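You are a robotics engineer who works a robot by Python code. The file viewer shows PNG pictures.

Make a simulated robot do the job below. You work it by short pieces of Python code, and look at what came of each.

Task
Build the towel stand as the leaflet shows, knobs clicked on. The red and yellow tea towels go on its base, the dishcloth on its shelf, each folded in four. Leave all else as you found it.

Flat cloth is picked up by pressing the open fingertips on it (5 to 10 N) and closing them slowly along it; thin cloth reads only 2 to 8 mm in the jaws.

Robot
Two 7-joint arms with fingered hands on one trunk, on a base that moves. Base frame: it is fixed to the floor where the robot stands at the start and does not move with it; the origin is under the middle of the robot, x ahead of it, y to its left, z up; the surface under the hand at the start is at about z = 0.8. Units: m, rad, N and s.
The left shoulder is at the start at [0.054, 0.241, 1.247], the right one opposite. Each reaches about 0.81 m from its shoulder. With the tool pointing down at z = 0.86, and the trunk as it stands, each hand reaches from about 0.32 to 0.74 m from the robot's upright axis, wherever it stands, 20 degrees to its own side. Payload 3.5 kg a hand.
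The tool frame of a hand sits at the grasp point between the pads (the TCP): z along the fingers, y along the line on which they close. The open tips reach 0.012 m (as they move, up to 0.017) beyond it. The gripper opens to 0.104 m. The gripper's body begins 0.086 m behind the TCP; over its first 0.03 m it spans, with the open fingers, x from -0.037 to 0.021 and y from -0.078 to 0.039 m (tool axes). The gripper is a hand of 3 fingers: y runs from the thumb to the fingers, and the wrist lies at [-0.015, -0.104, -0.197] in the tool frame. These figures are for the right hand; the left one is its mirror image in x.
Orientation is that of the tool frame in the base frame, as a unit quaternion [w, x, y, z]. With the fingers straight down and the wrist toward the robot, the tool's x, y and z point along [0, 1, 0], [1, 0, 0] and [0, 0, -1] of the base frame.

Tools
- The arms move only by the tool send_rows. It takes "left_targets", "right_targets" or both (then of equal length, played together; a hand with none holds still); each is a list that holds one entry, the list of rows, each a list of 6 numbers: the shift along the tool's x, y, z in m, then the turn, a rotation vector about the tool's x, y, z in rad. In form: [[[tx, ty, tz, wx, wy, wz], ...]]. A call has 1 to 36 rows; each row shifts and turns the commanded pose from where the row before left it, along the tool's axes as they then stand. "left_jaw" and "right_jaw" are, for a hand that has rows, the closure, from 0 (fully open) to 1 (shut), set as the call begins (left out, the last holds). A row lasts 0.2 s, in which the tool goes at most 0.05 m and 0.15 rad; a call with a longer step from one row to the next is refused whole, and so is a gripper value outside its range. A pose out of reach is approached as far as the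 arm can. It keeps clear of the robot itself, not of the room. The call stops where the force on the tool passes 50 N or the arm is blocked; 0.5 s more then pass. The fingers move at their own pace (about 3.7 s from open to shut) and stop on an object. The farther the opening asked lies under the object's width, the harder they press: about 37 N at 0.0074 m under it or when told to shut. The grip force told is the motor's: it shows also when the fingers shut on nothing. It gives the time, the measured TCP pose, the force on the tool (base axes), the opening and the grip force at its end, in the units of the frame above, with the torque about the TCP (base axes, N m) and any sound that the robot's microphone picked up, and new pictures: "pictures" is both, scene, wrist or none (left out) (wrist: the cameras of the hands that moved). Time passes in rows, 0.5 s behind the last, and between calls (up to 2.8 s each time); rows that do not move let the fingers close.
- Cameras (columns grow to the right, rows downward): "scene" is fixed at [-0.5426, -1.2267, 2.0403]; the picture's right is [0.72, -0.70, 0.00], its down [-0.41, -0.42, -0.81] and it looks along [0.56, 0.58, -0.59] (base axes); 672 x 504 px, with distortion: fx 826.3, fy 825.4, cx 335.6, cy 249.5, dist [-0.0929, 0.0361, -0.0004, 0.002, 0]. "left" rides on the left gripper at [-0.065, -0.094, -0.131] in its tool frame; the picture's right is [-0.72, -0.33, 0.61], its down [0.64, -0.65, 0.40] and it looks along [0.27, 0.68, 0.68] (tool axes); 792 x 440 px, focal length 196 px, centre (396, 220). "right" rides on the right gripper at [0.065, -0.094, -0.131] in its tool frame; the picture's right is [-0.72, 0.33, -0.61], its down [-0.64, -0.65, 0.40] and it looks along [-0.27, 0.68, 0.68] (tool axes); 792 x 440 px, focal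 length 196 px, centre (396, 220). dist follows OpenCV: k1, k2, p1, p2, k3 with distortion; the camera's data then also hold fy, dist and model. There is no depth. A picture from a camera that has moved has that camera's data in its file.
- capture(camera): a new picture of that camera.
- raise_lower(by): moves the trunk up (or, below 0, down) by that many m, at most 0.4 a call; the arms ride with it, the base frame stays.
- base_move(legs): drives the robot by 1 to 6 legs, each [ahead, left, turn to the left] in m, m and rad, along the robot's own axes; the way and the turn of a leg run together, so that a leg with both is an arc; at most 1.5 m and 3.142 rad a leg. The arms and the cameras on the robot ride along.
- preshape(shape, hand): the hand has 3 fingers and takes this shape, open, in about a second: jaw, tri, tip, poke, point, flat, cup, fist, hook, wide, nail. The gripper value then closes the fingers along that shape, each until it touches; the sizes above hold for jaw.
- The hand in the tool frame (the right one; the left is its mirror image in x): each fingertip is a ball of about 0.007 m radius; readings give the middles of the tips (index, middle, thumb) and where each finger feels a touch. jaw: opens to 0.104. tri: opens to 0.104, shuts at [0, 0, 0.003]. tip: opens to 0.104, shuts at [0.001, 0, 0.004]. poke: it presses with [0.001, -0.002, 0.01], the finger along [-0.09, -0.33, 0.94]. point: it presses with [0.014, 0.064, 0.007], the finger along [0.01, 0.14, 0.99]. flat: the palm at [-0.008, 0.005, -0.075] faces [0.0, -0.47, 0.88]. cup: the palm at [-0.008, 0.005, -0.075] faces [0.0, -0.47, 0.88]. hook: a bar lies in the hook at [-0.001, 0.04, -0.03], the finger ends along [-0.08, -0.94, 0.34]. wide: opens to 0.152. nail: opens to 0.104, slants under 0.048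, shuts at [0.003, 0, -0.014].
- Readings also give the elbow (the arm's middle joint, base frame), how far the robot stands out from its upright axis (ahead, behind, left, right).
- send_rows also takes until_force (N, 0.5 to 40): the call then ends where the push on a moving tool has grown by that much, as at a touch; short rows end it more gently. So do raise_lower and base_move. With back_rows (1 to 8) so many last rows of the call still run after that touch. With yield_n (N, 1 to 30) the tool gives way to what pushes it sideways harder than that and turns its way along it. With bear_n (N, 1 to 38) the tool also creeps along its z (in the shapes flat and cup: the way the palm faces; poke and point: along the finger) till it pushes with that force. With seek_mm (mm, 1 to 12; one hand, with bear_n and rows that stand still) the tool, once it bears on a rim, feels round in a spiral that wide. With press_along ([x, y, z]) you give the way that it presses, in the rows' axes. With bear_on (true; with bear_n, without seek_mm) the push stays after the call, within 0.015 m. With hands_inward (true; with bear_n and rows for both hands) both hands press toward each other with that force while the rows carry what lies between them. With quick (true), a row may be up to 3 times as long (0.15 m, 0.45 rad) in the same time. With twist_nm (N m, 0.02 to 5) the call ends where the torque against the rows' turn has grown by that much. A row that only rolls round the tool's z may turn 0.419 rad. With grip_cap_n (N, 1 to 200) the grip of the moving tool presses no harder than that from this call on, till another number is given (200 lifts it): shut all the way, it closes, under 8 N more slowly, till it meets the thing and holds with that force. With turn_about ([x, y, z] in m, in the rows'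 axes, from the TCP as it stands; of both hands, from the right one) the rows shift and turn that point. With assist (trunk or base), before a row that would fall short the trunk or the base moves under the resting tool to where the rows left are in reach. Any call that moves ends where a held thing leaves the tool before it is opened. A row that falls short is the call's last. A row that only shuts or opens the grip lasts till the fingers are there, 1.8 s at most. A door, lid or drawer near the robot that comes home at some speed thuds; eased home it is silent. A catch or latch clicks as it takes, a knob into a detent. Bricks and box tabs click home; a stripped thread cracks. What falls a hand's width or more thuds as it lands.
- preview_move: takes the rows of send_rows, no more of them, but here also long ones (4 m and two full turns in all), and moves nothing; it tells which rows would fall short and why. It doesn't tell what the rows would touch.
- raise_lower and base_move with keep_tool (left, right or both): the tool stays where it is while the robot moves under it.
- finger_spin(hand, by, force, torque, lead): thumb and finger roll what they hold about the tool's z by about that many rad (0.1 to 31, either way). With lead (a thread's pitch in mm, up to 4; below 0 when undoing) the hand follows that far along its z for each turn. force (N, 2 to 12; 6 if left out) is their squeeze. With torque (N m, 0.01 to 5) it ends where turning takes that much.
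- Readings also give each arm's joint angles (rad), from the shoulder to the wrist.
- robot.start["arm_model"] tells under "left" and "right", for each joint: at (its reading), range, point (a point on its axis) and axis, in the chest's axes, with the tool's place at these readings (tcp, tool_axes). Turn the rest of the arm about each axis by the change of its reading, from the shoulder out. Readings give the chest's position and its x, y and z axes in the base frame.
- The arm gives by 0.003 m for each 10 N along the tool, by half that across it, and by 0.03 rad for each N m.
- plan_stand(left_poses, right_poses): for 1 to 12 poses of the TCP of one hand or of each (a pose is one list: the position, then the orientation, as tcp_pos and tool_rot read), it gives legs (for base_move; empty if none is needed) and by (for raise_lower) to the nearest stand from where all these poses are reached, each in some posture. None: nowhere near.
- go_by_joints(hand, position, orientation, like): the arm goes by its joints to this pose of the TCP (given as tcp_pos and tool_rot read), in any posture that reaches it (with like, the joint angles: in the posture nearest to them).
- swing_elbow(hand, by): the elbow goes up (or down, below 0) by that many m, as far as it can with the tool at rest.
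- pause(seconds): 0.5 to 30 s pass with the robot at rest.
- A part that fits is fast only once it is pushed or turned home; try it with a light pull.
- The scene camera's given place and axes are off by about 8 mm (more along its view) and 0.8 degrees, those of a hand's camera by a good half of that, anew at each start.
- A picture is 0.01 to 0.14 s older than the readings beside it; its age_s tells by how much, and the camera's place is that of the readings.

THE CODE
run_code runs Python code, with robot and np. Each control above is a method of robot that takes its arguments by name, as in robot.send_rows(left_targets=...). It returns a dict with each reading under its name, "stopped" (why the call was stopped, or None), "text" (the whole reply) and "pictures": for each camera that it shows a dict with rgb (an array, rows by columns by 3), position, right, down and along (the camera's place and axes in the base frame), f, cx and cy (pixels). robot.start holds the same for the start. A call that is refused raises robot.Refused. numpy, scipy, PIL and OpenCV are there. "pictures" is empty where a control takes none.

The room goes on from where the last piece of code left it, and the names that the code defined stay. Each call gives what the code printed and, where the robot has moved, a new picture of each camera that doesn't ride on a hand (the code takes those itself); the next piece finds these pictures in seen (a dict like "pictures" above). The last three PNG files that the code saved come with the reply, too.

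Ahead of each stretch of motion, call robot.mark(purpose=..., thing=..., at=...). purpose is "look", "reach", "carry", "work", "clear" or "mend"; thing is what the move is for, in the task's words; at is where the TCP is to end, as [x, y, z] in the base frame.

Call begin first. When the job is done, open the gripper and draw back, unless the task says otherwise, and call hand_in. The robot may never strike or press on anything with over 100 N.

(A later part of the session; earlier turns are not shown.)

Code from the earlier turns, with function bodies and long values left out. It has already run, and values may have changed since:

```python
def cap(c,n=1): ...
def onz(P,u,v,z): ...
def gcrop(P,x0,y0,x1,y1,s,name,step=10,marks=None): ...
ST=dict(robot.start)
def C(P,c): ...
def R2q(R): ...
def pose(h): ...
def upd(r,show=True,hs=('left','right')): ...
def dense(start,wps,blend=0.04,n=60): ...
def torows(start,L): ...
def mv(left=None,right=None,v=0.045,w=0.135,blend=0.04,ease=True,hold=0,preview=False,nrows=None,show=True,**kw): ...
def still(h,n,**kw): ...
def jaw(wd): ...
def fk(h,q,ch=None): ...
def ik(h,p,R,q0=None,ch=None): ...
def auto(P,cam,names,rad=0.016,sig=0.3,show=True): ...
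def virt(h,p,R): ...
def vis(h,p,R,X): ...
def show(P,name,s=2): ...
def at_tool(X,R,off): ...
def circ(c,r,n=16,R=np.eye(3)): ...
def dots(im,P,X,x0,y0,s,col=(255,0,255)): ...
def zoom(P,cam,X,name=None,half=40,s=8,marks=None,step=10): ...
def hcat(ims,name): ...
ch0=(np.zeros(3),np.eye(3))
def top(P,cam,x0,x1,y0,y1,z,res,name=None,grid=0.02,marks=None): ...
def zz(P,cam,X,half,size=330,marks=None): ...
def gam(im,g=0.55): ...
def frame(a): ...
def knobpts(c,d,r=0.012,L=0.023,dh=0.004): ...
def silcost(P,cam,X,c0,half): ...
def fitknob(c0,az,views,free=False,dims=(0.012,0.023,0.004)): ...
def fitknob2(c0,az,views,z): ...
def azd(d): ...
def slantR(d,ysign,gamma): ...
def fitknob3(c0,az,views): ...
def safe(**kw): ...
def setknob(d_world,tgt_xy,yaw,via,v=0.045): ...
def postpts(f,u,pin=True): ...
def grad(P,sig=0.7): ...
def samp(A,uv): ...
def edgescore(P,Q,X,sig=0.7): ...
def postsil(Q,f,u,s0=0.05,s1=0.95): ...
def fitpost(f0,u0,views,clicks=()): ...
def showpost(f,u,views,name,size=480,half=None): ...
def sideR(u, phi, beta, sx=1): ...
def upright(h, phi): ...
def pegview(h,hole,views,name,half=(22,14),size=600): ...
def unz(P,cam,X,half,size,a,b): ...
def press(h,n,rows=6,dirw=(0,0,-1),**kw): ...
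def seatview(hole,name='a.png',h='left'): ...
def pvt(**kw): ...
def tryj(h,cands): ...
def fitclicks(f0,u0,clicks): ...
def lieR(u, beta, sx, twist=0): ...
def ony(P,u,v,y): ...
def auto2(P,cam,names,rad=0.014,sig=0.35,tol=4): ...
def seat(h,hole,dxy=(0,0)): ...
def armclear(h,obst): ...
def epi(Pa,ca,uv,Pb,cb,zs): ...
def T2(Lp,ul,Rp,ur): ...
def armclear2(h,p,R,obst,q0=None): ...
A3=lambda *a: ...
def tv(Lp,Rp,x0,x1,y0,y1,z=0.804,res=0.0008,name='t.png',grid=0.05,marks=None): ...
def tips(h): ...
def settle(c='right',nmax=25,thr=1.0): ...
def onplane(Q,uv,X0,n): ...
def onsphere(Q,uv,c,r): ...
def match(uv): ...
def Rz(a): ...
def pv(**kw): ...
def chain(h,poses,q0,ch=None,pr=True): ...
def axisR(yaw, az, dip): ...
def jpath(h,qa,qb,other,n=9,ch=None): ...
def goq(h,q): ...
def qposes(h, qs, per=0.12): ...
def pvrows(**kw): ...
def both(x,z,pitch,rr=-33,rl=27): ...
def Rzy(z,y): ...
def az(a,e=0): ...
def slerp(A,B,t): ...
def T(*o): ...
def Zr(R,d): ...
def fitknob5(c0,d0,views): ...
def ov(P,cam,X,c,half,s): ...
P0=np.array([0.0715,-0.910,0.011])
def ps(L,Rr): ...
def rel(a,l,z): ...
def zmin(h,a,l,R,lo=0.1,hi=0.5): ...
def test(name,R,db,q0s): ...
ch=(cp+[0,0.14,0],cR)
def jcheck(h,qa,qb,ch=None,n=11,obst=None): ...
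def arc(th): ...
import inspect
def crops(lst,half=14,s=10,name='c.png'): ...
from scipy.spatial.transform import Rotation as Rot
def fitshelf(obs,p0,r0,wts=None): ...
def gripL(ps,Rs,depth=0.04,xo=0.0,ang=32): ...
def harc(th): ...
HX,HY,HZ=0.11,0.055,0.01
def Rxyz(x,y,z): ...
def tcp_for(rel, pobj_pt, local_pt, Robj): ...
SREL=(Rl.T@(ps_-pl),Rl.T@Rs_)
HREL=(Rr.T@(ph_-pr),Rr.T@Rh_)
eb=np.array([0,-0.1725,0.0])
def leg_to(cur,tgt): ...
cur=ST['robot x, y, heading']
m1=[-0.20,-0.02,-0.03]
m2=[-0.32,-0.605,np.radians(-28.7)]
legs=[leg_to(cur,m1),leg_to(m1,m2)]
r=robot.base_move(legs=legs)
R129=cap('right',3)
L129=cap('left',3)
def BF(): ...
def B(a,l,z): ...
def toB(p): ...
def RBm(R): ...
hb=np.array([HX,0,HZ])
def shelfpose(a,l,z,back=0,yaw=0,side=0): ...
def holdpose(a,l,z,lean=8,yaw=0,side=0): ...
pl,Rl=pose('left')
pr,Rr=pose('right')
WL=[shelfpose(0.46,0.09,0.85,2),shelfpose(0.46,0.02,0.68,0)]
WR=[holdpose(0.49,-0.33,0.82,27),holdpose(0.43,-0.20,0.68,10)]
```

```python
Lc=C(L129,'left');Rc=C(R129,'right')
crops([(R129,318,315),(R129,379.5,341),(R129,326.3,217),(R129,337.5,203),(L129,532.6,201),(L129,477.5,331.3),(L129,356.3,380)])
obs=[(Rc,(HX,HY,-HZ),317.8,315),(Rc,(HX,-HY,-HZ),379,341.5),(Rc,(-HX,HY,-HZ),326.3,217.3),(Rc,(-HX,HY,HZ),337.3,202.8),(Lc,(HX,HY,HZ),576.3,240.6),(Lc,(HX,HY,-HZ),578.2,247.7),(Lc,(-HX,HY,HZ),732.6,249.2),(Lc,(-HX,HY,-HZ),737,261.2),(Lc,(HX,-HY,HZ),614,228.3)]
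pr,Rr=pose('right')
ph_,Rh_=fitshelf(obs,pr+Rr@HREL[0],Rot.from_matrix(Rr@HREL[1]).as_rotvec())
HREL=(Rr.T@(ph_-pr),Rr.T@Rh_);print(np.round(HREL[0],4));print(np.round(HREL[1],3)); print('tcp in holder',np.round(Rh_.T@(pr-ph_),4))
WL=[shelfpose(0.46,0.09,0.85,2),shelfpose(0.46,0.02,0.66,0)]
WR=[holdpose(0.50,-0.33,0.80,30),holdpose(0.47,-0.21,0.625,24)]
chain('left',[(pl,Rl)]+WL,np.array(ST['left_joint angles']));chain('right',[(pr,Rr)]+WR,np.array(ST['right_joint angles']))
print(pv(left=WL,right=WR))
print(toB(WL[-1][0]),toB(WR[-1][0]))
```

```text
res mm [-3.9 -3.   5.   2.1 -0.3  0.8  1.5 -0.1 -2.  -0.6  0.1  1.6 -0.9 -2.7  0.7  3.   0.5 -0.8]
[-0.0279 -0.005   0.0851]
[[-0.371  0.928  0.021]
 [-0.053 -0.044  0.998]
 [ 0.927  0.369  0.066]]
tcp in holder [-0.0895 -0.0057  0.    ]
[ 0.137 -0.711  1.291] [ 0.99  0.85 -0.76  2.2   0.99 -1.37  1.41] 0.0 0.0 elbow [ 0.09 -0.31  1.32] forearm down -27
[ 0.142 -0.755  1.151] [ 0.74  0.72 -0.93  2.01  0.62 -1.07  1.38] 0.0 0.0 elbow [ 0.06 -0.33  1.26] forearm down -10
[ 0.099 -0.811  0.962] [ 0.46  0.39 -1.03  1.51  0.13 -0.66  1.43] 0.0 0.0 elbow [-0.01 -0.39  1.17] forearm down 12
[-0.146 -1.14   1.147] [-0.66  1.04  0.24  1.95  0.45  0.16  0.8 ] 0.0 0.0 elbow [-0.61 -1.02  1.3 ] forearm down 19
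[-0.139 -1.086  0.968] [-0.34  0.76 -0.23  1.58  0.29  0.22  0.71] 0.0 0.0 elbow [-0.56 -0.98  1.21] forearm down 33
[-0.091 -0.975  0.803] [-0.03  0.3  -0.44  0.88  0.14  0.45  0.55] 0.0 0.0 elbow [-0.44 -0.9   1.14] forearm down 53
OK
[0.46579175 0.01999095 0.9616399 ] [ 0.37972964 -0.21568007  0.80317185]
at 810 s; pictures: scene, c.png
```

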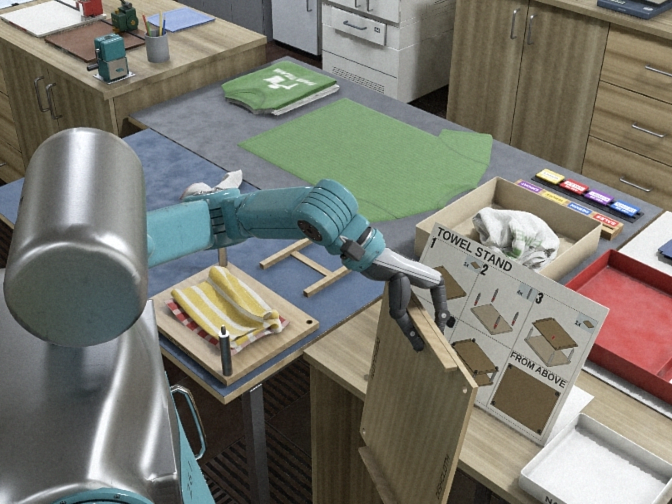

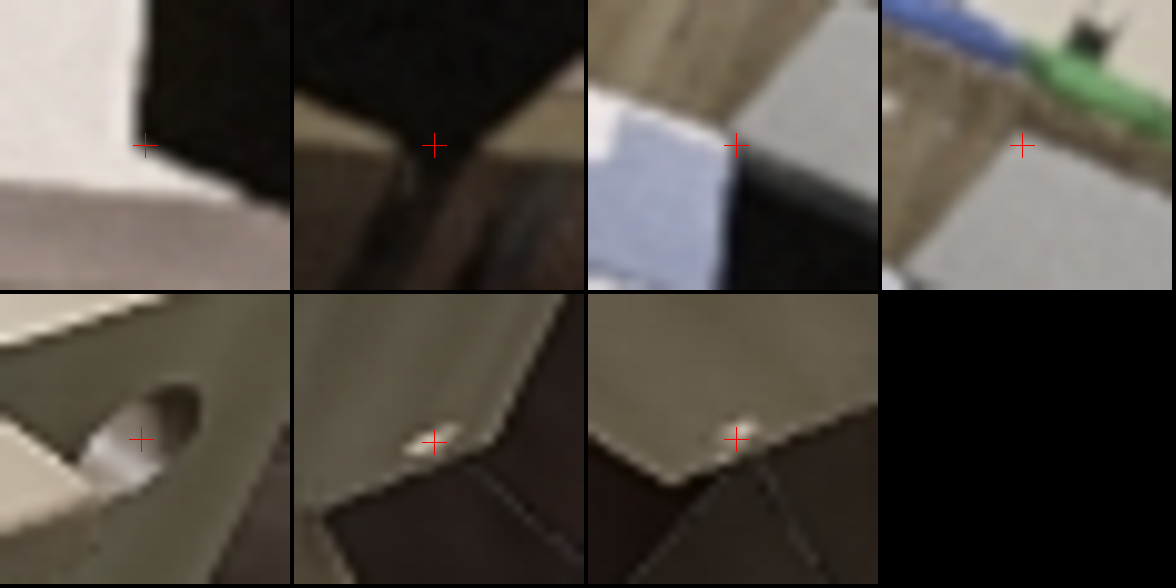

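```python
robot.mark(purpose='carry',thing='shelf and white holder (to scoop up the fallen post)',at=[float(v) for v in WL[-1][0]-[0,0,0.52]])
r=safe(left=WL,right=WR,v=0.03,w=0.1,blend=0.05)
print(r['left_joint angles'],r['right_joint angles'],r['right_elbow'])
r=robot.raise_lower(by=-0.4);upd(r)
print(r['chest position'],r['trunk travel left (down, up)'],r['left_joint angles'],r['right_joint angles'])
print(toB(pose('left')[0]),toB(pose('right')[0]))
R130=cap('right',3);show(R130,'r.png',2);L130=cap('left',3);show(L130,'l.png',2)
```

```text
t 813.9 stopped: None
  left [ 0.1002 -0.8113  0.962 ] yaw -23.3 z [-0.2  -0.52 -0.83] F [0.6, 1.4, -7.8] w 0.0055 g 36.5
  right [-0.0912 -0.9748  0.8029] yaw -31.8 z [ 0.56  0.11 -0.82] F [-0.3, 0.9, -3.7] w 0.0143 g 37.3
  | left_touch: [[-0.0058, 0.0024, 0.0018], [0.0124, 0.0008, 0.0029], [0.0, -0.0062, 0.0022]] | right_touch: [[0.0063, 0.0102, 0.0042], [-0.0101, 0.0106, 0.0025], [0.0005, -0.0105, 0.0023]] | left joints allow a turn about the tool's z of: [1.745, -2.269] | right joints allow a turn about the tool's z of: [0.524, -0.873]
[0.476, 0.401, -1.054, 1.504, 0.129, -0.658, 1.456] [-0.023, 0.309, -0.469, 0.878, 0.185, 0.447, 0.531] [-0.442, -0.9, 1.137]
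t 819.3 stopped: None
  left [ 0.0997 -0.8108  0.5624] yaw -23.3 z [-0.21 -0.52 -0.83] F [0.7, 2.2, -7.7] w 0.0057 g 37.4
  right [-0.0918 -0.9749  0.4033] yaw -31.9 z [ 0.55  0.11 -0.82] F [-0.3, 0.3, -3.9] w 0.0143 g 36.7
  | left_touch: [[-0.0056, 0.002, 0.0021], [0.0114, 0.0025, 0.0035], [-0.0006, -0.0065, 0.002]] | right_touch: [[0.006, 0.0095, 0.0043], [-0.0095, 0.0096, 0.0025], [0.0007, -0.0112, 0.0029]]
[-0.2229, -0.6559, 1.0295] [-0.123, 0.631] [0.182, 0.197, -0.552, 1.866, 0.031, -0.792, 0.909] [-0.054, 0.333, -0.351, 1.15, 0.169, 0.473, 0.445]
[0.46610996 0.02090449 0.5624    ] [ 0.37908927 -0.21579883  0.4033    ]
at 819 s; pictures: scene, r.png, l.png
```

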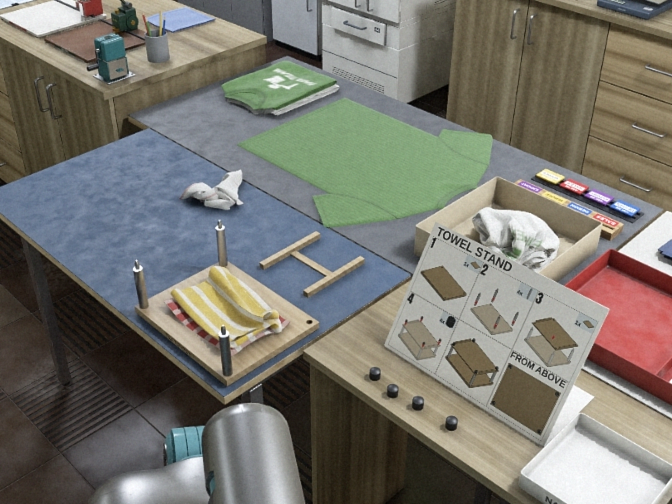

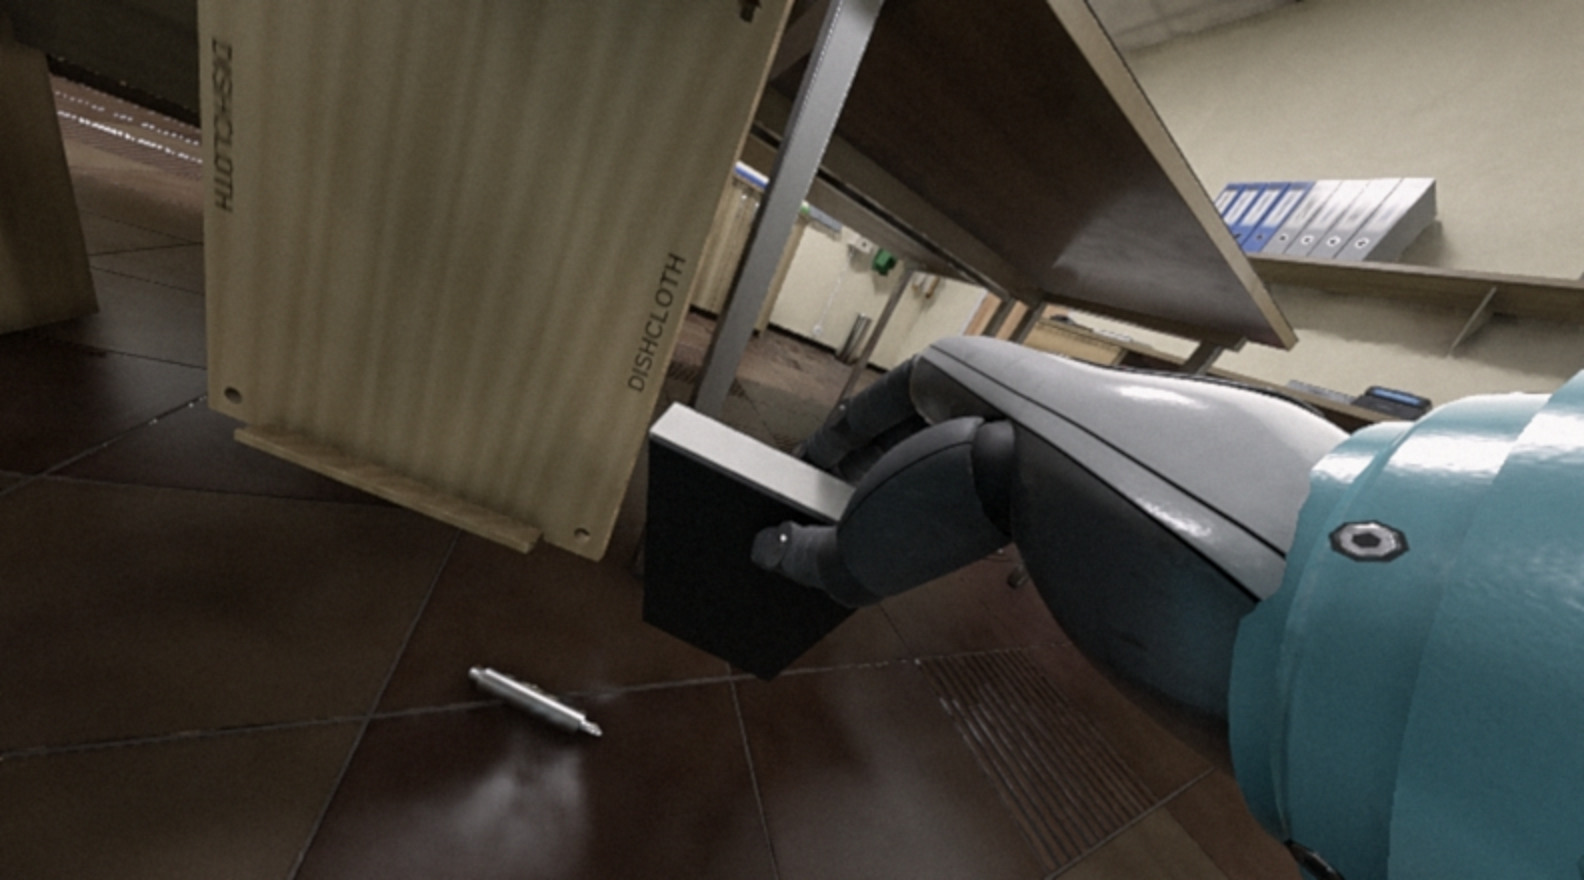

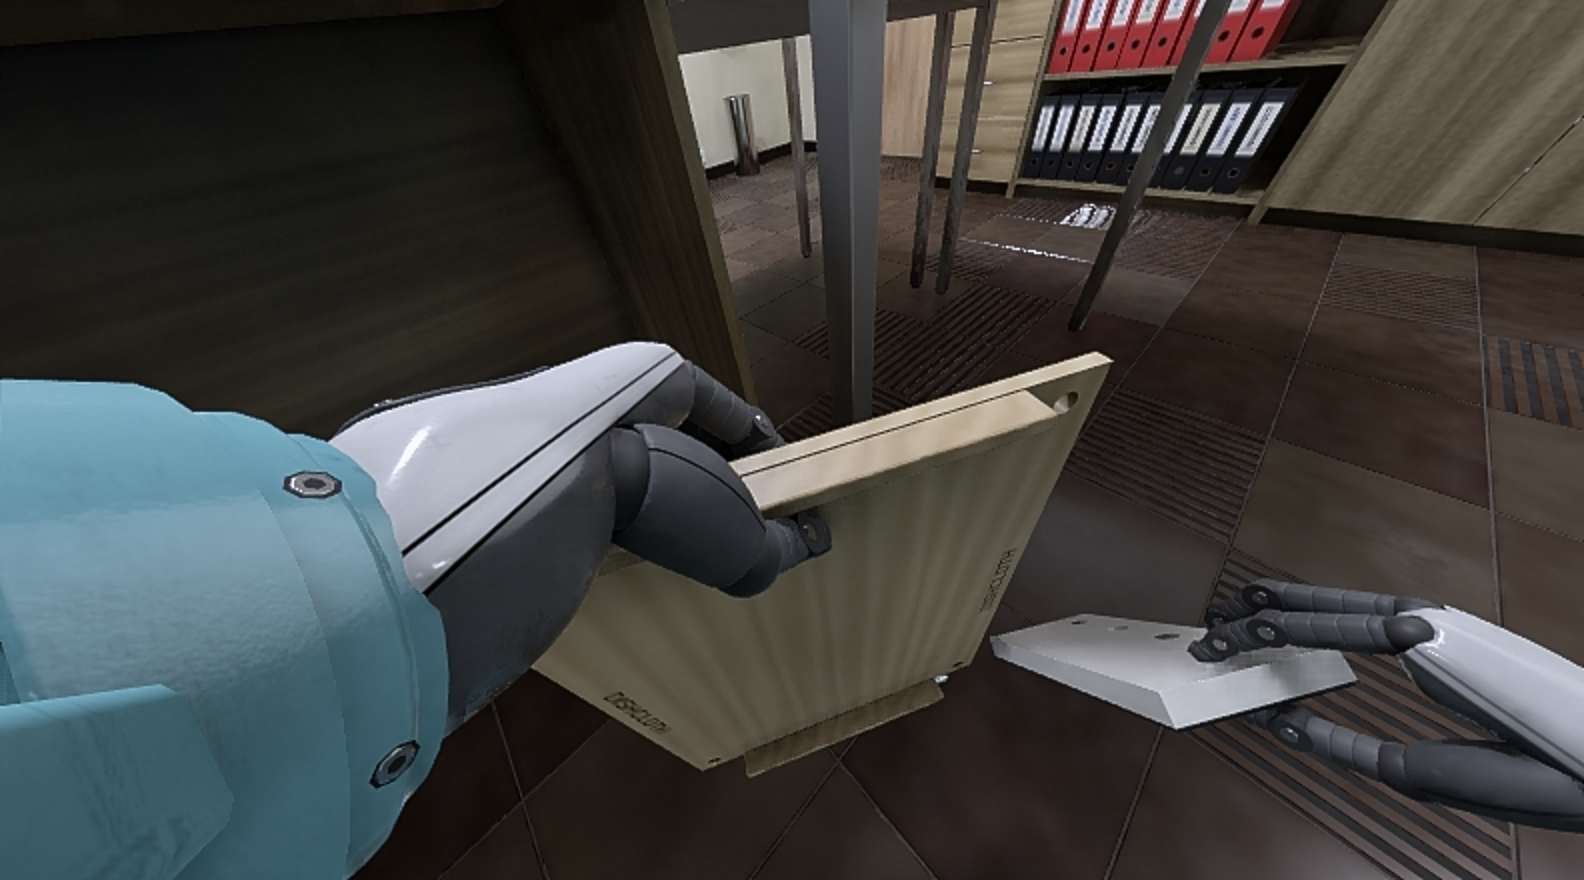

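```python
r=robot.raise_lower(by=-0.123);upd(r)
print(r['chest position'],r['chest axes'],r['trunk travel left (down, up)'],r['left_joint angles'],r['right_joint angles'])
print(toB(pose('left')[0]),toB(pose('right')[0]),toB(r['chest position']))
R131=cap('right',5);L131=cap('left',5)
def bright(P,g=0.6):
    Q=dict(P);Q['rgb']=(255*(P['rgb']/255.)**g).astype(np.uint8);return Q
gcrop(bright(R131),80,140,440,380,4,'r.png',20);gcrop(bright(L131),320,160,720,420,4,'l.png',20)
```

```text
t 821.4 stopped: None
  left [ 0.1003 -0.8113  0.4398] yaw -23.3 z [-0.2  -0.52 -0.83] F [-0.1, 1.6, -6.9] w 0.0057 g 36.8
  right [-0.0923 -0.9755  0.2802] yaw -31.9 z [ 0.56  0.11 -0.82] F [-0.5, 0.9, -4.2] w 0.0143 g 37.2
  | left_touch: [[-0.0059, 0.0014, 0.0017], [0.0114, 0.0016, 0.0029], [-0.0002, -0.0056, 0.0021]] | right_touch: [[0.0061, 0.0098, 0.0046], [-0.0101, 0.0099, 0.0023], [0.0007, -0.0105, 0.0034]]
[-0.172, -0.6844, 0.9069] [[0.7685, -0.4314, -0.4725], [0.4895, 0.872, 0.0001], [0.412, -0.2314, 0.8813]] [0.0, 0.754] [0.079, 0.028, -0.398, 2.005, 0.031, -0.759, 0.606] [-0.019, 0.332, -0.319, 1.199, 0.162, 0.56, 0.41]
[0.46687769 0.02076102 0.4398    ] [ 0.3789458  -0.21656657  0.2802    ] [ 0.16727967 -0.00141837  0.9069    ]
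at 821 s; pictures: scene, r.png, l.png
```

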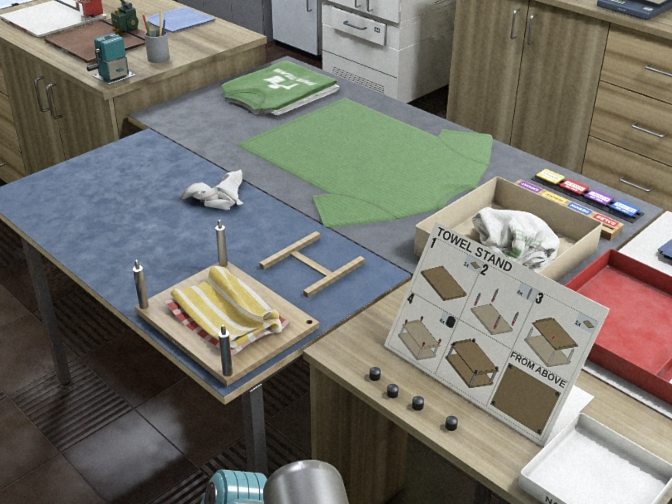

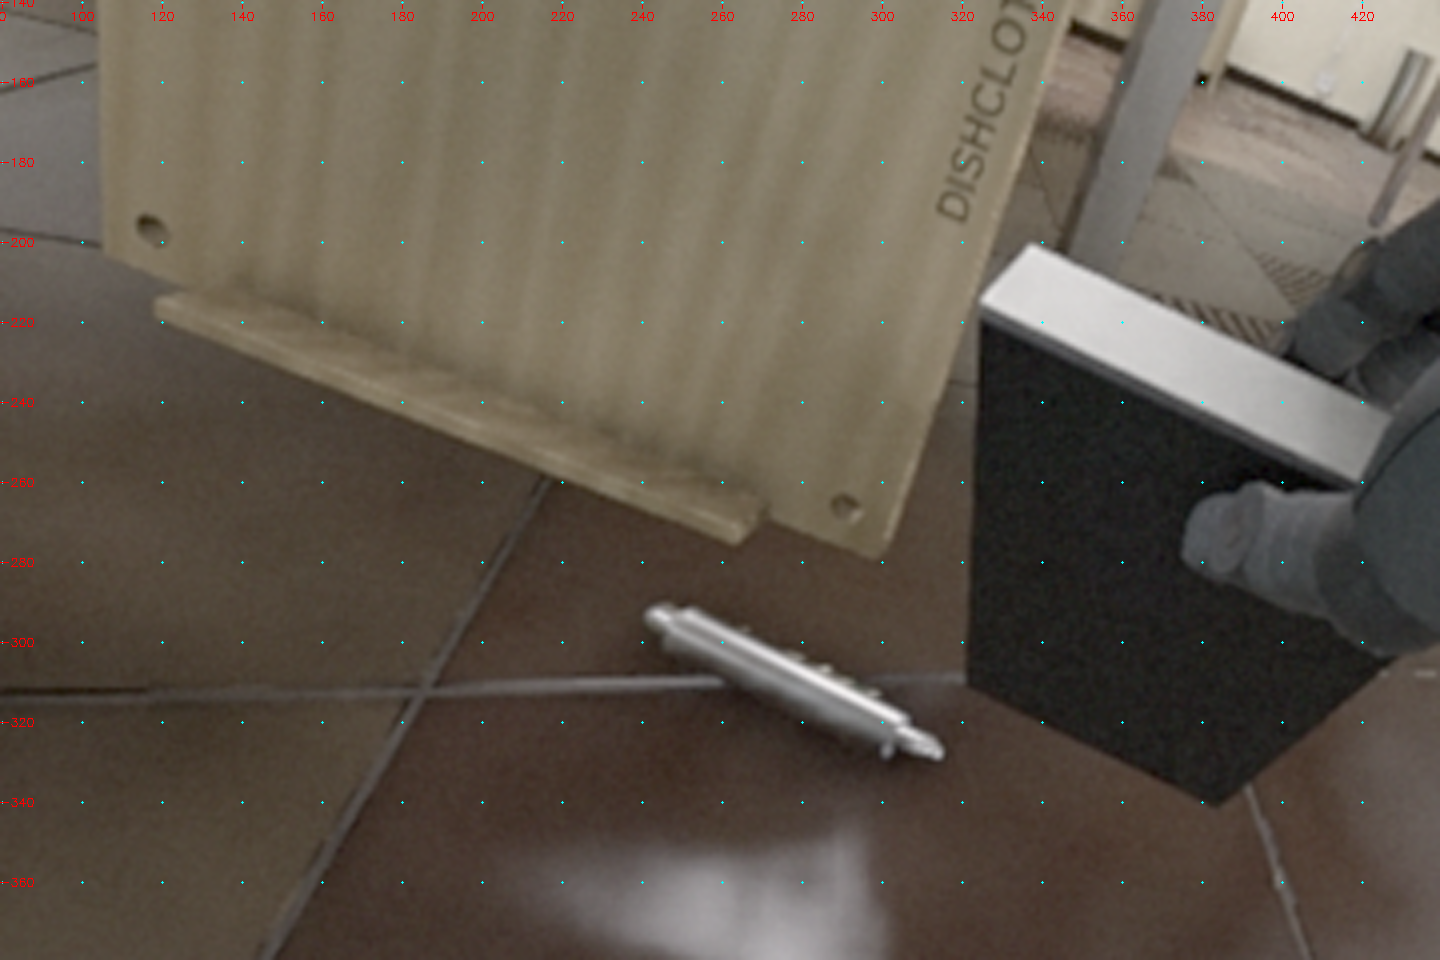

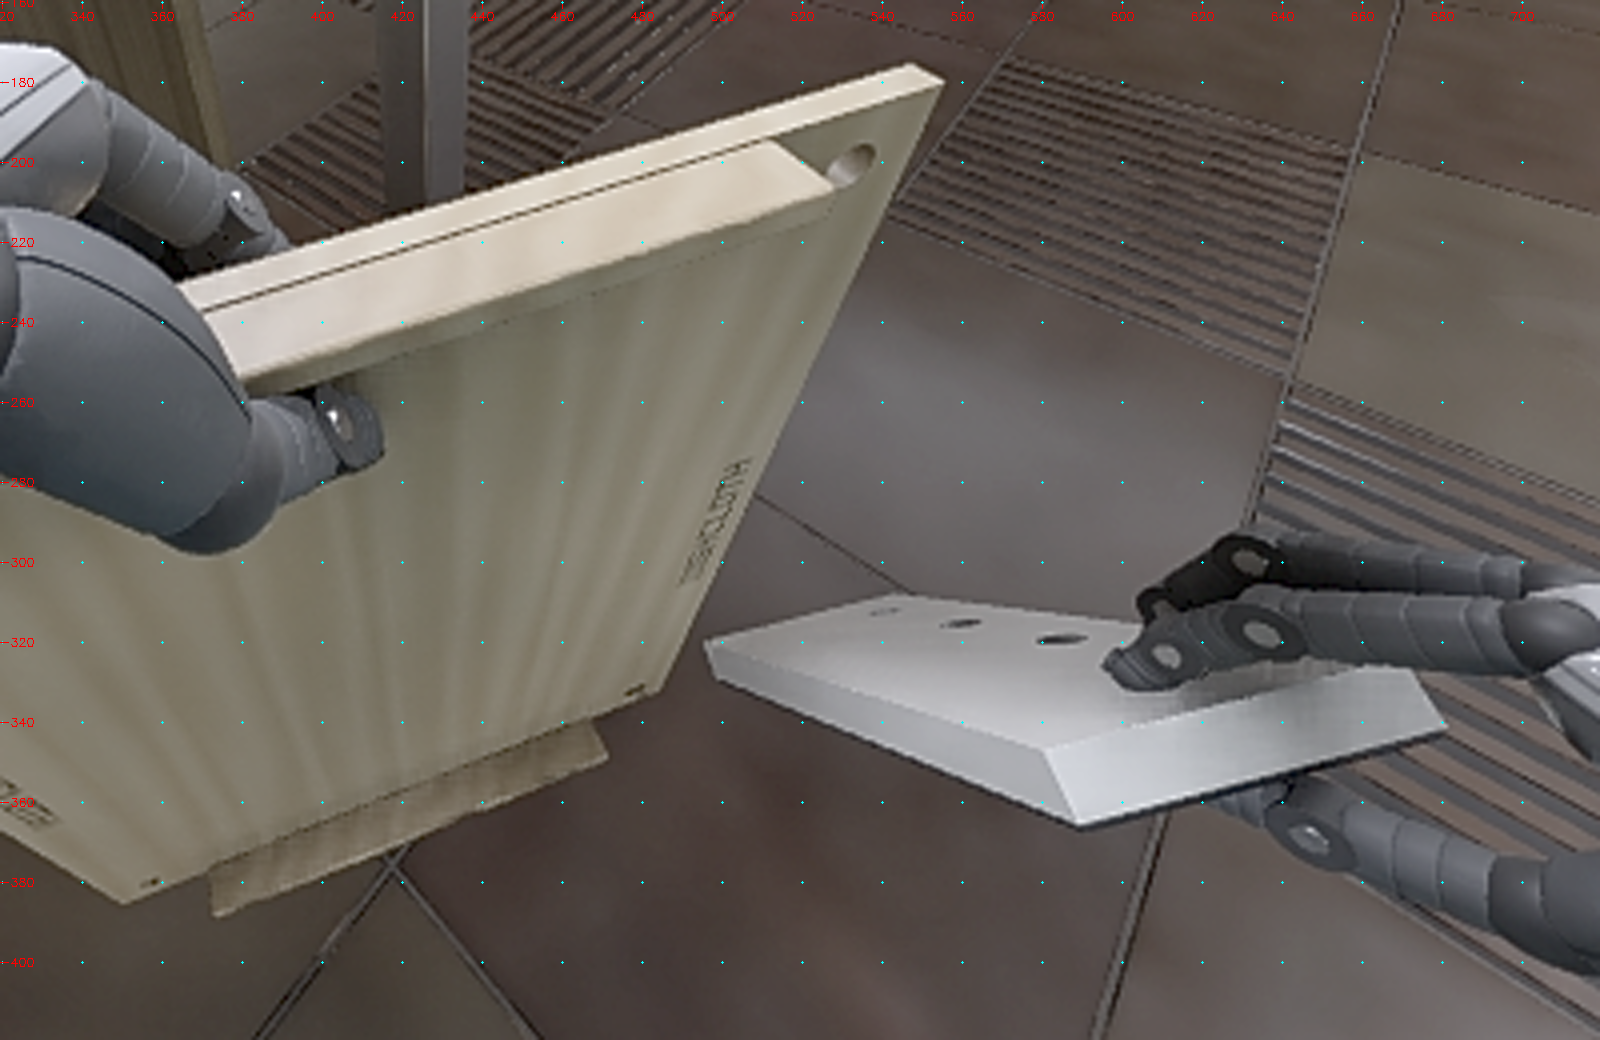

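```python
Lc=C(L131,'left');Rc=C(R131,'right')
def o5(Q,k,u,v): return (Q,k,u-0.5,v-0.5)
obs=[o5(Rc,'NR',117.75,197.5),o5(Rc,'FR',291.5,266.75),o5(Lc,'FL',533.25,201.25),o5(Lc,'FR',478.75,332.5),o5(Lc,'NR',357.75,380.5),o5(Rc,(-0.095,-0.1665,0.015),118.5,215),o5(Rc,(0.095,-0.1665,0.015),264.5,272),o5(Lc,(0.135,0.1725,0),555.7,180)]
pl,Rl=pose('left');pr,Rr=pose('right')
ps_,Rs_=fitshelf(obs,pl+Rl@SREL[0],Rot.from_matrix(Rl@SREL[1]).as_rotvec())
SREL=(Rl.T@(ps_-pl),Rl.T@Rs_);print(np.round(SREL[0],4));print(np.round(SREL[1],3)); print('tcp in shelf',np.round(Rs_.T@(pl-ps_),4))
print('low edge',np.round(toB(ps_+Rs_@eb),4)); print(np.round(BF()[1].T@Rs_,3))
obs=[o5(Rc,(HX,HY,-HZ),321.5,311),o5(Rc,(HX,-HY,-HZ),383.75,341.5),o5(Rc,(-HX,HY,-HZ),325,218),o5(Rc,(-HX,HY,HZ),337.5,200.75),o5(Lc,(HX,HY,HZ),496,320.75),o5(Lc,(HX,HY,-HZ),498.75,329.5),o5(Lc,(HX,-HY,HZ),543.75,308.5),o5(Lc,(-HX,HY,HZ),581,347.75),o5(Lc,(-HX,HY,-HZ),589.75,367.25),o5(Lc,(-HX,-HY,-HZ),681.75,342.25)]
ph_,Rh_=fitshelf(obs,pr+Rr@HREL[0],Rot.from_matrix(Rr@HREL[1]).as_rotvec())
HREL=(Rr.T@(ph_-pr),Rr.T@Rh_);print(np.round(HREL[0],4));print(np.round(HREL[1],3)); print('tcp in holder',np.round(Rh_.T@(pr-ph_),4))
print('low edge',np.round(toB(ph_+Rh_@hb),4)); print(np.round(BF()[1].T@Rh_,3))
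for u,v in [(241.5,293),(249.5,297),(304.25,323.75),(315.5,328.25)]:
    print(np.round(toB(onz(Rc,u-0.5,v-0.5,0.011)),4))
```

```text
res mm [-1.3 -0.2 -0.3  0.2 -1.1  0.4  0.3  2.  -3.3  2.7  3.3  0.1  2.2  0.5  0.8 -0.7]
[ 0.0724 -0.0161  0.1071]
[[-0.831 -0.556 -0.01 ]
 [-0.043  0.082 -0.996]
 [ 0.554 -0.827 -0.092]]
tcp in shelf [ 0.0001  0.1302 -0.0055]
low edge [0.4436 0.0191 0.138 ]
[[ 0.06   0.059 -0.996]
 [-0.998  0.005 -0.06 ]
 [ 0.001  0.998  0.059]]
res mm [-0.  -0.4  4.3  1.2  0.3 -1.5  1.6  0.2 -1.7 -0.9  0.8  2.8 -2.6 -0.4 -1.4 -1.2  0.6  0.9  0.2  1.5]
[-0.0287 -0.0023  0.0835]
[[-0.397  0.918 -0.005]
 [-0.031 -0.008  0.999]
 [ 0.917  0.397  0.031]]
tcp in holder [-0.0881 -0.0069 -0.0004]
low edge [ 0.4727 -0.2161  0.1053]
[[ 0.424  0.045  0.905]
 [-0.03   0.999 -0.035]
 [-0.905 -0.013  0.425]]
[ 0.494 -0.005  0.011]
[ 0.4933 -0.0216  0.011 ]
[ 0.4892 -0.1341  0.011 ]
[ 0.4901 -0.1562  0.011 ]
at 821 s; pictures: none, as the robot has not moved
```

```python
def ok1(h,p,R):
    p0,R0=pose(h)
    row=list(R0.T@(p-p0))+list(Rot.from_matrix(R0.T@R).as_rotvec())
    r=robot.preview_move(**{h+'_targets':[[[float(v) for v in row]]]})
    return r['text']
t=ok1('right',*holdpose(0.42,-0.12,0.004,8));print(t[:600])
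sh=B(0.167+0.0176,-0.2405,0.907-0.0095)
for lean in (3,8,13):
  for a in (0.38,0.40,0.42,0.44,0.46):
    s=''
    for l in (-0.08,-0.11,-0.14,-0.17):
        p,R=holdpose(a,l,0.002+0.02*np.sin(np.radians(lean)),lean)
        w=p+R@[-0.015,-0.104,-0.197]
        t=ok1('right',p,R)
        s+=' | %.2f d%.3f %s'%(l,np.linalg.norm(w-sh),'short' if 'short' in t else 'ok')
    print(lean,a,s)
```

```text
every row is in reach
right fingertips at the last pose, as now bent (base frame): [[-0.03, -0.898, 0.2], [-0.036, -0.913, 0.195], [-0.057, -0.888, 0.194]]
3 0.38  | -0.08 d0.538 ok | -0.11 d0.536 ok | -0.14 d0.535 ok | -0.17 d0.535 ok
3 0.4  | -0.08 d0.541 ok | -0.11 d0.538 ok | -0.14 d0.537 ok | -0.17 d0.538 ok
3 0.42  | -0.08 d0.544 ok | -0.11 d0.541 ok | -0.14 d0.540 ok | -0.17 d0.541 ok
3 0.44  | -0.08 d0.548 ok | -0.11 d0.545 ok | -0.14 d0.544 ok | -0.17 d0.545 ok
3 0.46  | -0.08 d0.552 ok | -0.11 d0.550 ok | -0.14 d0.549 ok | -0.17 d0.549 ok
8 0.38  | -0.08 d0.548 ok | -0.11 d0.545 ok | -0.14 d0.544 ok | -0.17 d0.545 ok
8 0.4  | -0.08 d0.549 ok | -0.11 d0.546 ok | -0.14 d0.545 ok | -0.17 d0.546 ok
8 0.42  | -0.08 d0.551 ok | -0.11 d0.548 ok | -0.14 d0.547 ok | -0.17 d0.548 ok
8 0.44  | -0.08 d0.554 ok | -0.11 d0.551 ok | -0.14 d0.550 ok | -0.17 d0.551 ok
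8 0.46  | -0.08 d0.557 ok | -0.11 d0.554 ok | -0.14 d0.553 ok | -0.17 d0.554 ok
13 0.38  | -0.08 d0.562 ok | -0.11 d0.559 ok | -0.14 d0.558 ok | -0.17 d0.559 ok
13 0.4  | -0.08 d0.562 ok | -0.11 d0.559 ok | -0.14 d0.558 ok | -0.17 d0.559 ok
13 0.42  | -0.08 d0.563 ok | -0.11 d0.560 ok | -0.14 d0.559 ok | -0.17 d0.560 ok
13 0.44  | -0.08 d0.564 ok | -0.11 d0.562 ok | -0.14 d0.561 ok | -0.17 d0.561 ok
13 0.46  | -0.08 d0.566 ok | -0.11 d0.564 ok | -0.14 d0.563 ok | -0.17 d0.564 ok
at 821 s; pictures: scene
```

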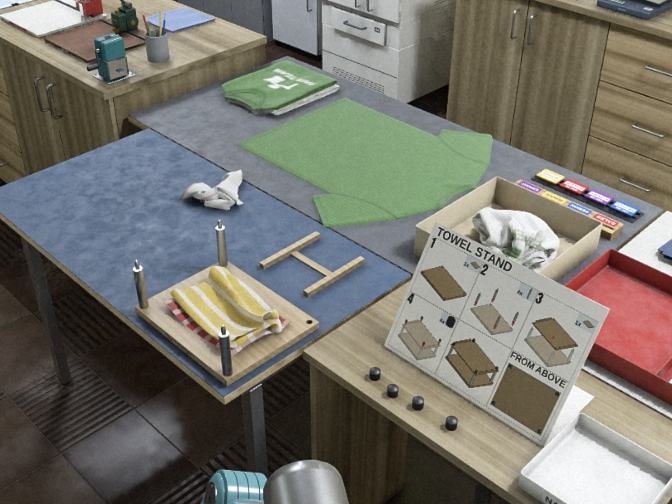

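```python
for lean in (8,12,15):
  for a in (0.47,0.49,0.51):
    p,R=holdpose(a,-0.078,0.002+0.02*np.sin(np.radians(lean)),lean,-1.7)
    t=ok1('right',p,R);w=p+R@[-0.015,-0.104,-0.197]
    print(lean,a,round(np.linalg.norm(w-sh),3),t[:60].replace('\n',' '),np.round(ik('right',p,R,np.array(ST['right_joint angles']))[0],2))
for l in (-0.05,-0.065,-0.08):
  for back in (-2,0,15):
    p,R=shelfpose(0.525,l,-0.004,back,-1.7)
    t=ok1('left',p,R)
    print(l,back,t[:120].replace('\n',' '),np.round(ik('left',p,R,np.array(ST['left_joint angles']))[0],2))
```

```text
8 0.47 0.559 every row is in reach right fingertips at the last pose, as  [ 0.35  0.01 -0.4   0.77  0.14  0.27  0.37]
8 0.49 0.564 every row is in reach right fingertips at the last pose, as  [ 0.41  0.01 -0.41  0.71  0.14  0.27  0.39]
8 0.51 0.569 every row is in reach right fingertips at the last pose, as  [ 0.48  0.   -0.43  0.64  0.14  0.27  0.42]
12 0.47 0.566 every row is in reach right fingertips at the last pose, as  [ 0.35 -0.01 -0.39  0.68  0.13  0.43  0.34]
12 0.49 0.57 every row is in reach right fingertips at the last pose, as  [ 0.41 -0.01 -0.39  0.62  0.12  0.42  0.36]
12 0.51 0.574 every row is in reach right fingertips at the last pose, as  [ 0.47 -0.02 -0.4   0.55  0.12  0.43  0.38]
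15 0.47 0.573 every row is in reach right fingertips at the last pose, as  [ 0.37 -0.03 -0.38  0.56  0.12  0.57  0.32]
15 0.49 0.576 every row is in reach right fingertips at the last pose, as  [ 0.43 -0.04 -0.39  0.5   0.12  0.57  0.34]
15 0.51 0.58 every row is in reach right fingertips at the last pose, as  [ 0.5  -0.05 -0.39  0.41  0.11  0.58  0.36]
-0.05 -2 every row is in reach left fingertips at the last pose, as now bent (base frame): [[0.113, -0.907, 0.3], [0.121, -0.896, [ 0.46 -0.11 -0.48  1.05  0.04 -0.13  0.58]
-0.05 0 every row is in reach left fingertips at the last pose, as now bent (base frame): [[0.122, -0.912, 0.3], [0.129, -0.901, [ 0.5  -0.1  -0.5   1.03  0.08 -0.18  0.58]
-0.05 15 every row is in reach left fingertips at the last pose, as now bent (base frame): [[0.19, -0.953, 0.286], [0.195, -0.94, [ 1.06 -0.28 -0.16  0.2   0.72 -0.24 -0.15]
-0.065 -2 every row is in reach left fingertips at the last pose, as now bent (base frame): [[0.106, -0.92, 0.3], [0.113, -0.909,  [ 0.47 -0.16 -0.46  1.01 -0.   -0.12  0.57]
-0.065 0 every row is in reach left fingertips at the last pose, as now bent (base frame): [[0.115, -0.925, 0.3], [0.122, -0.914, [ 0.51 -0.15 -0.47  0.98  0.03 -0.17  0.58]
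-0.065 15 left hand would fall short: row 1 (row 1: the arm is stretched; short by 0.007 m and 0.0 rad; no clear posture reaches t [ 1.06 -0.3  -0.24  0.2   0.67 -0.22 -0.03]
-0.08 -2 every row is in reach left fingertips at the last pose, as now bent (base frame): [[0.099, -0.933, 0.3], [0.106, -0.922, [ 0.47 -0.21 -0.42  0.96 -0.04 -0.1   0.55]
-0.08 0 every row is in reach left fingertips at the last pose, as now bent (base frame): [[0.108, -0.939, 0.3], [0.115, -0.927, [ 0.52 -0.21 -0.44  0.94 -0.01 -0.15  0.57]
-0.08 15 left hand would fall short: row 1 (row 1: the arm is stretched; short by 0.01 m and 0.017 rad; no clear posture reaches  [ 1.06 -0.32 -0.32  0.2   0.62 -0.2   0.11]
at 821 s; pictures: scene
```

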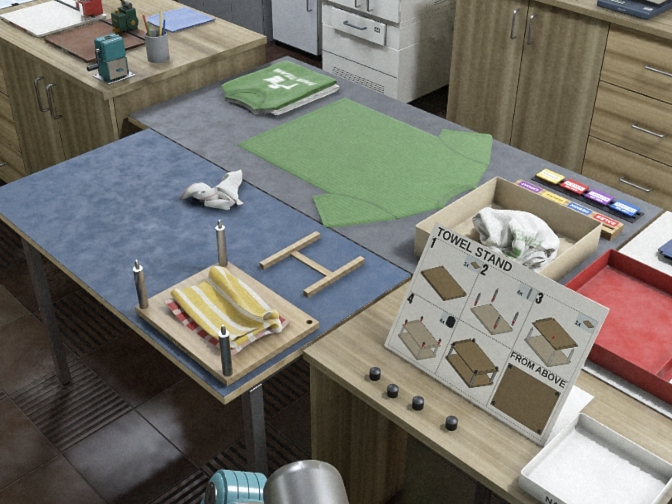

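```python
WL=[shelfpose(0.52,0.0,0.11,1,-1.0),shelfpose(0.53,-0.06,0.028,0,-1.7)]
WR=[holdpose(0.44,-0.19,0.08,16,-1.7),holdpose(0.452,-0.08,0.03,11,-1.7)]
chain('left',[(pl,Rl)]+WL,np.array(ST['left_joint angles']));chain('right',[(pr,Rr)]+WR,np.array(ST['right_joint angles']))
robot.mark(purpose='reach',thing='fallen post',at=[float(v) for v in WL[-1][0]])
r=safe(left=WL,right=WR,v=0.018,w=0.06,blend=0.03)
print(r['left_joint angles'],r['right_joint angles'])
R132=cap('right',5);L132=cap('left',5)
gcrop(bright(R132),160,140,520,380,4,'r.png',20);gcrop(bright(L132),320,160,720,440,4,'l.png',20)
```

```text
[ 0.1   -0.811  0.44 ] [ 0.08  0.03 -0.4   2.    0.03 -0.76  0.61] 0.0 0.0 elbow [-0.12 -0.44  0.61] forearm down 4
[ 0.146 -0.861  0.413] [ 0.33  0.03 -0.43  1.71  0.15 -0.67  0.55] 0.0 0.0 elbow [-0.06 -0.47  0.6 ] forearm down 7
[ 0.121 -0.916  0.331] [ 0.45 -0.14 -0.45  1.19  0.06 -0.31  0.52] 0.0 0.0 elbow [-0.05 -0.54  0.6 ] forearm down 26
[-0.092 -0.976  0.28 ] [-0.02  0.33 -0.32  1.2   0.16  0.56  0.41] 0.0 0.0 elbow [-0.42 -0.92  0.63] forearm down 60
[-0.085 -0.955  0.268] [-0.01  0.34 -0.36  1.29  0.18  0.33  0.44] 0.0 0.0 elbow [-0.42 -0.92  0.63] forearm down 55
[-0.007 -0.873  0.222] [ 0.19  0.04 -0.36  0.99  0.13  0.26  0.31] 0.0 0.0 elbow [-0.33 -0.87  0.6 ] forearm down 56
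t 824.5 stopped: None
  left [ 0.1203 -0.9155  0.3306] yaw -28.4 z [-0.21 -0.53 -0.82] F [0.4, 1.9, -6.8] w 0.0057 g 36.6
  right [-0.0058 -0.8725  0.2231] yaw -31.3 z [ 0.38  0.23 -0.89] F [0.7, 0.3, -4.6] w 0.0141 g 37.0
  | left_touch: [[-0.0054, 0.0016, 0.0026], [0.0107, 0.0017, 0.0035], [-0.0002, -0.0063, 0.002]] | right_touch: [[0.0056, 0.0088, 0.0039], [-0.0114, 0.0098, 0.002], [-0.0004, -0.0102, 0.0031]] | left joints allow a turn about the tool's z of: [1.396, -0.175] | right joints allow a turn about the tool's z of: [0.175, -5.236]
[0.51, -0.035, -0.627, 1.199, -0.136, -0.321, 0.927] [0.182, 0.033, -0.356, 1.004, 0.124, 0.255, 0.304]
at 824 s; pictures: scene, r.png, l.png
```

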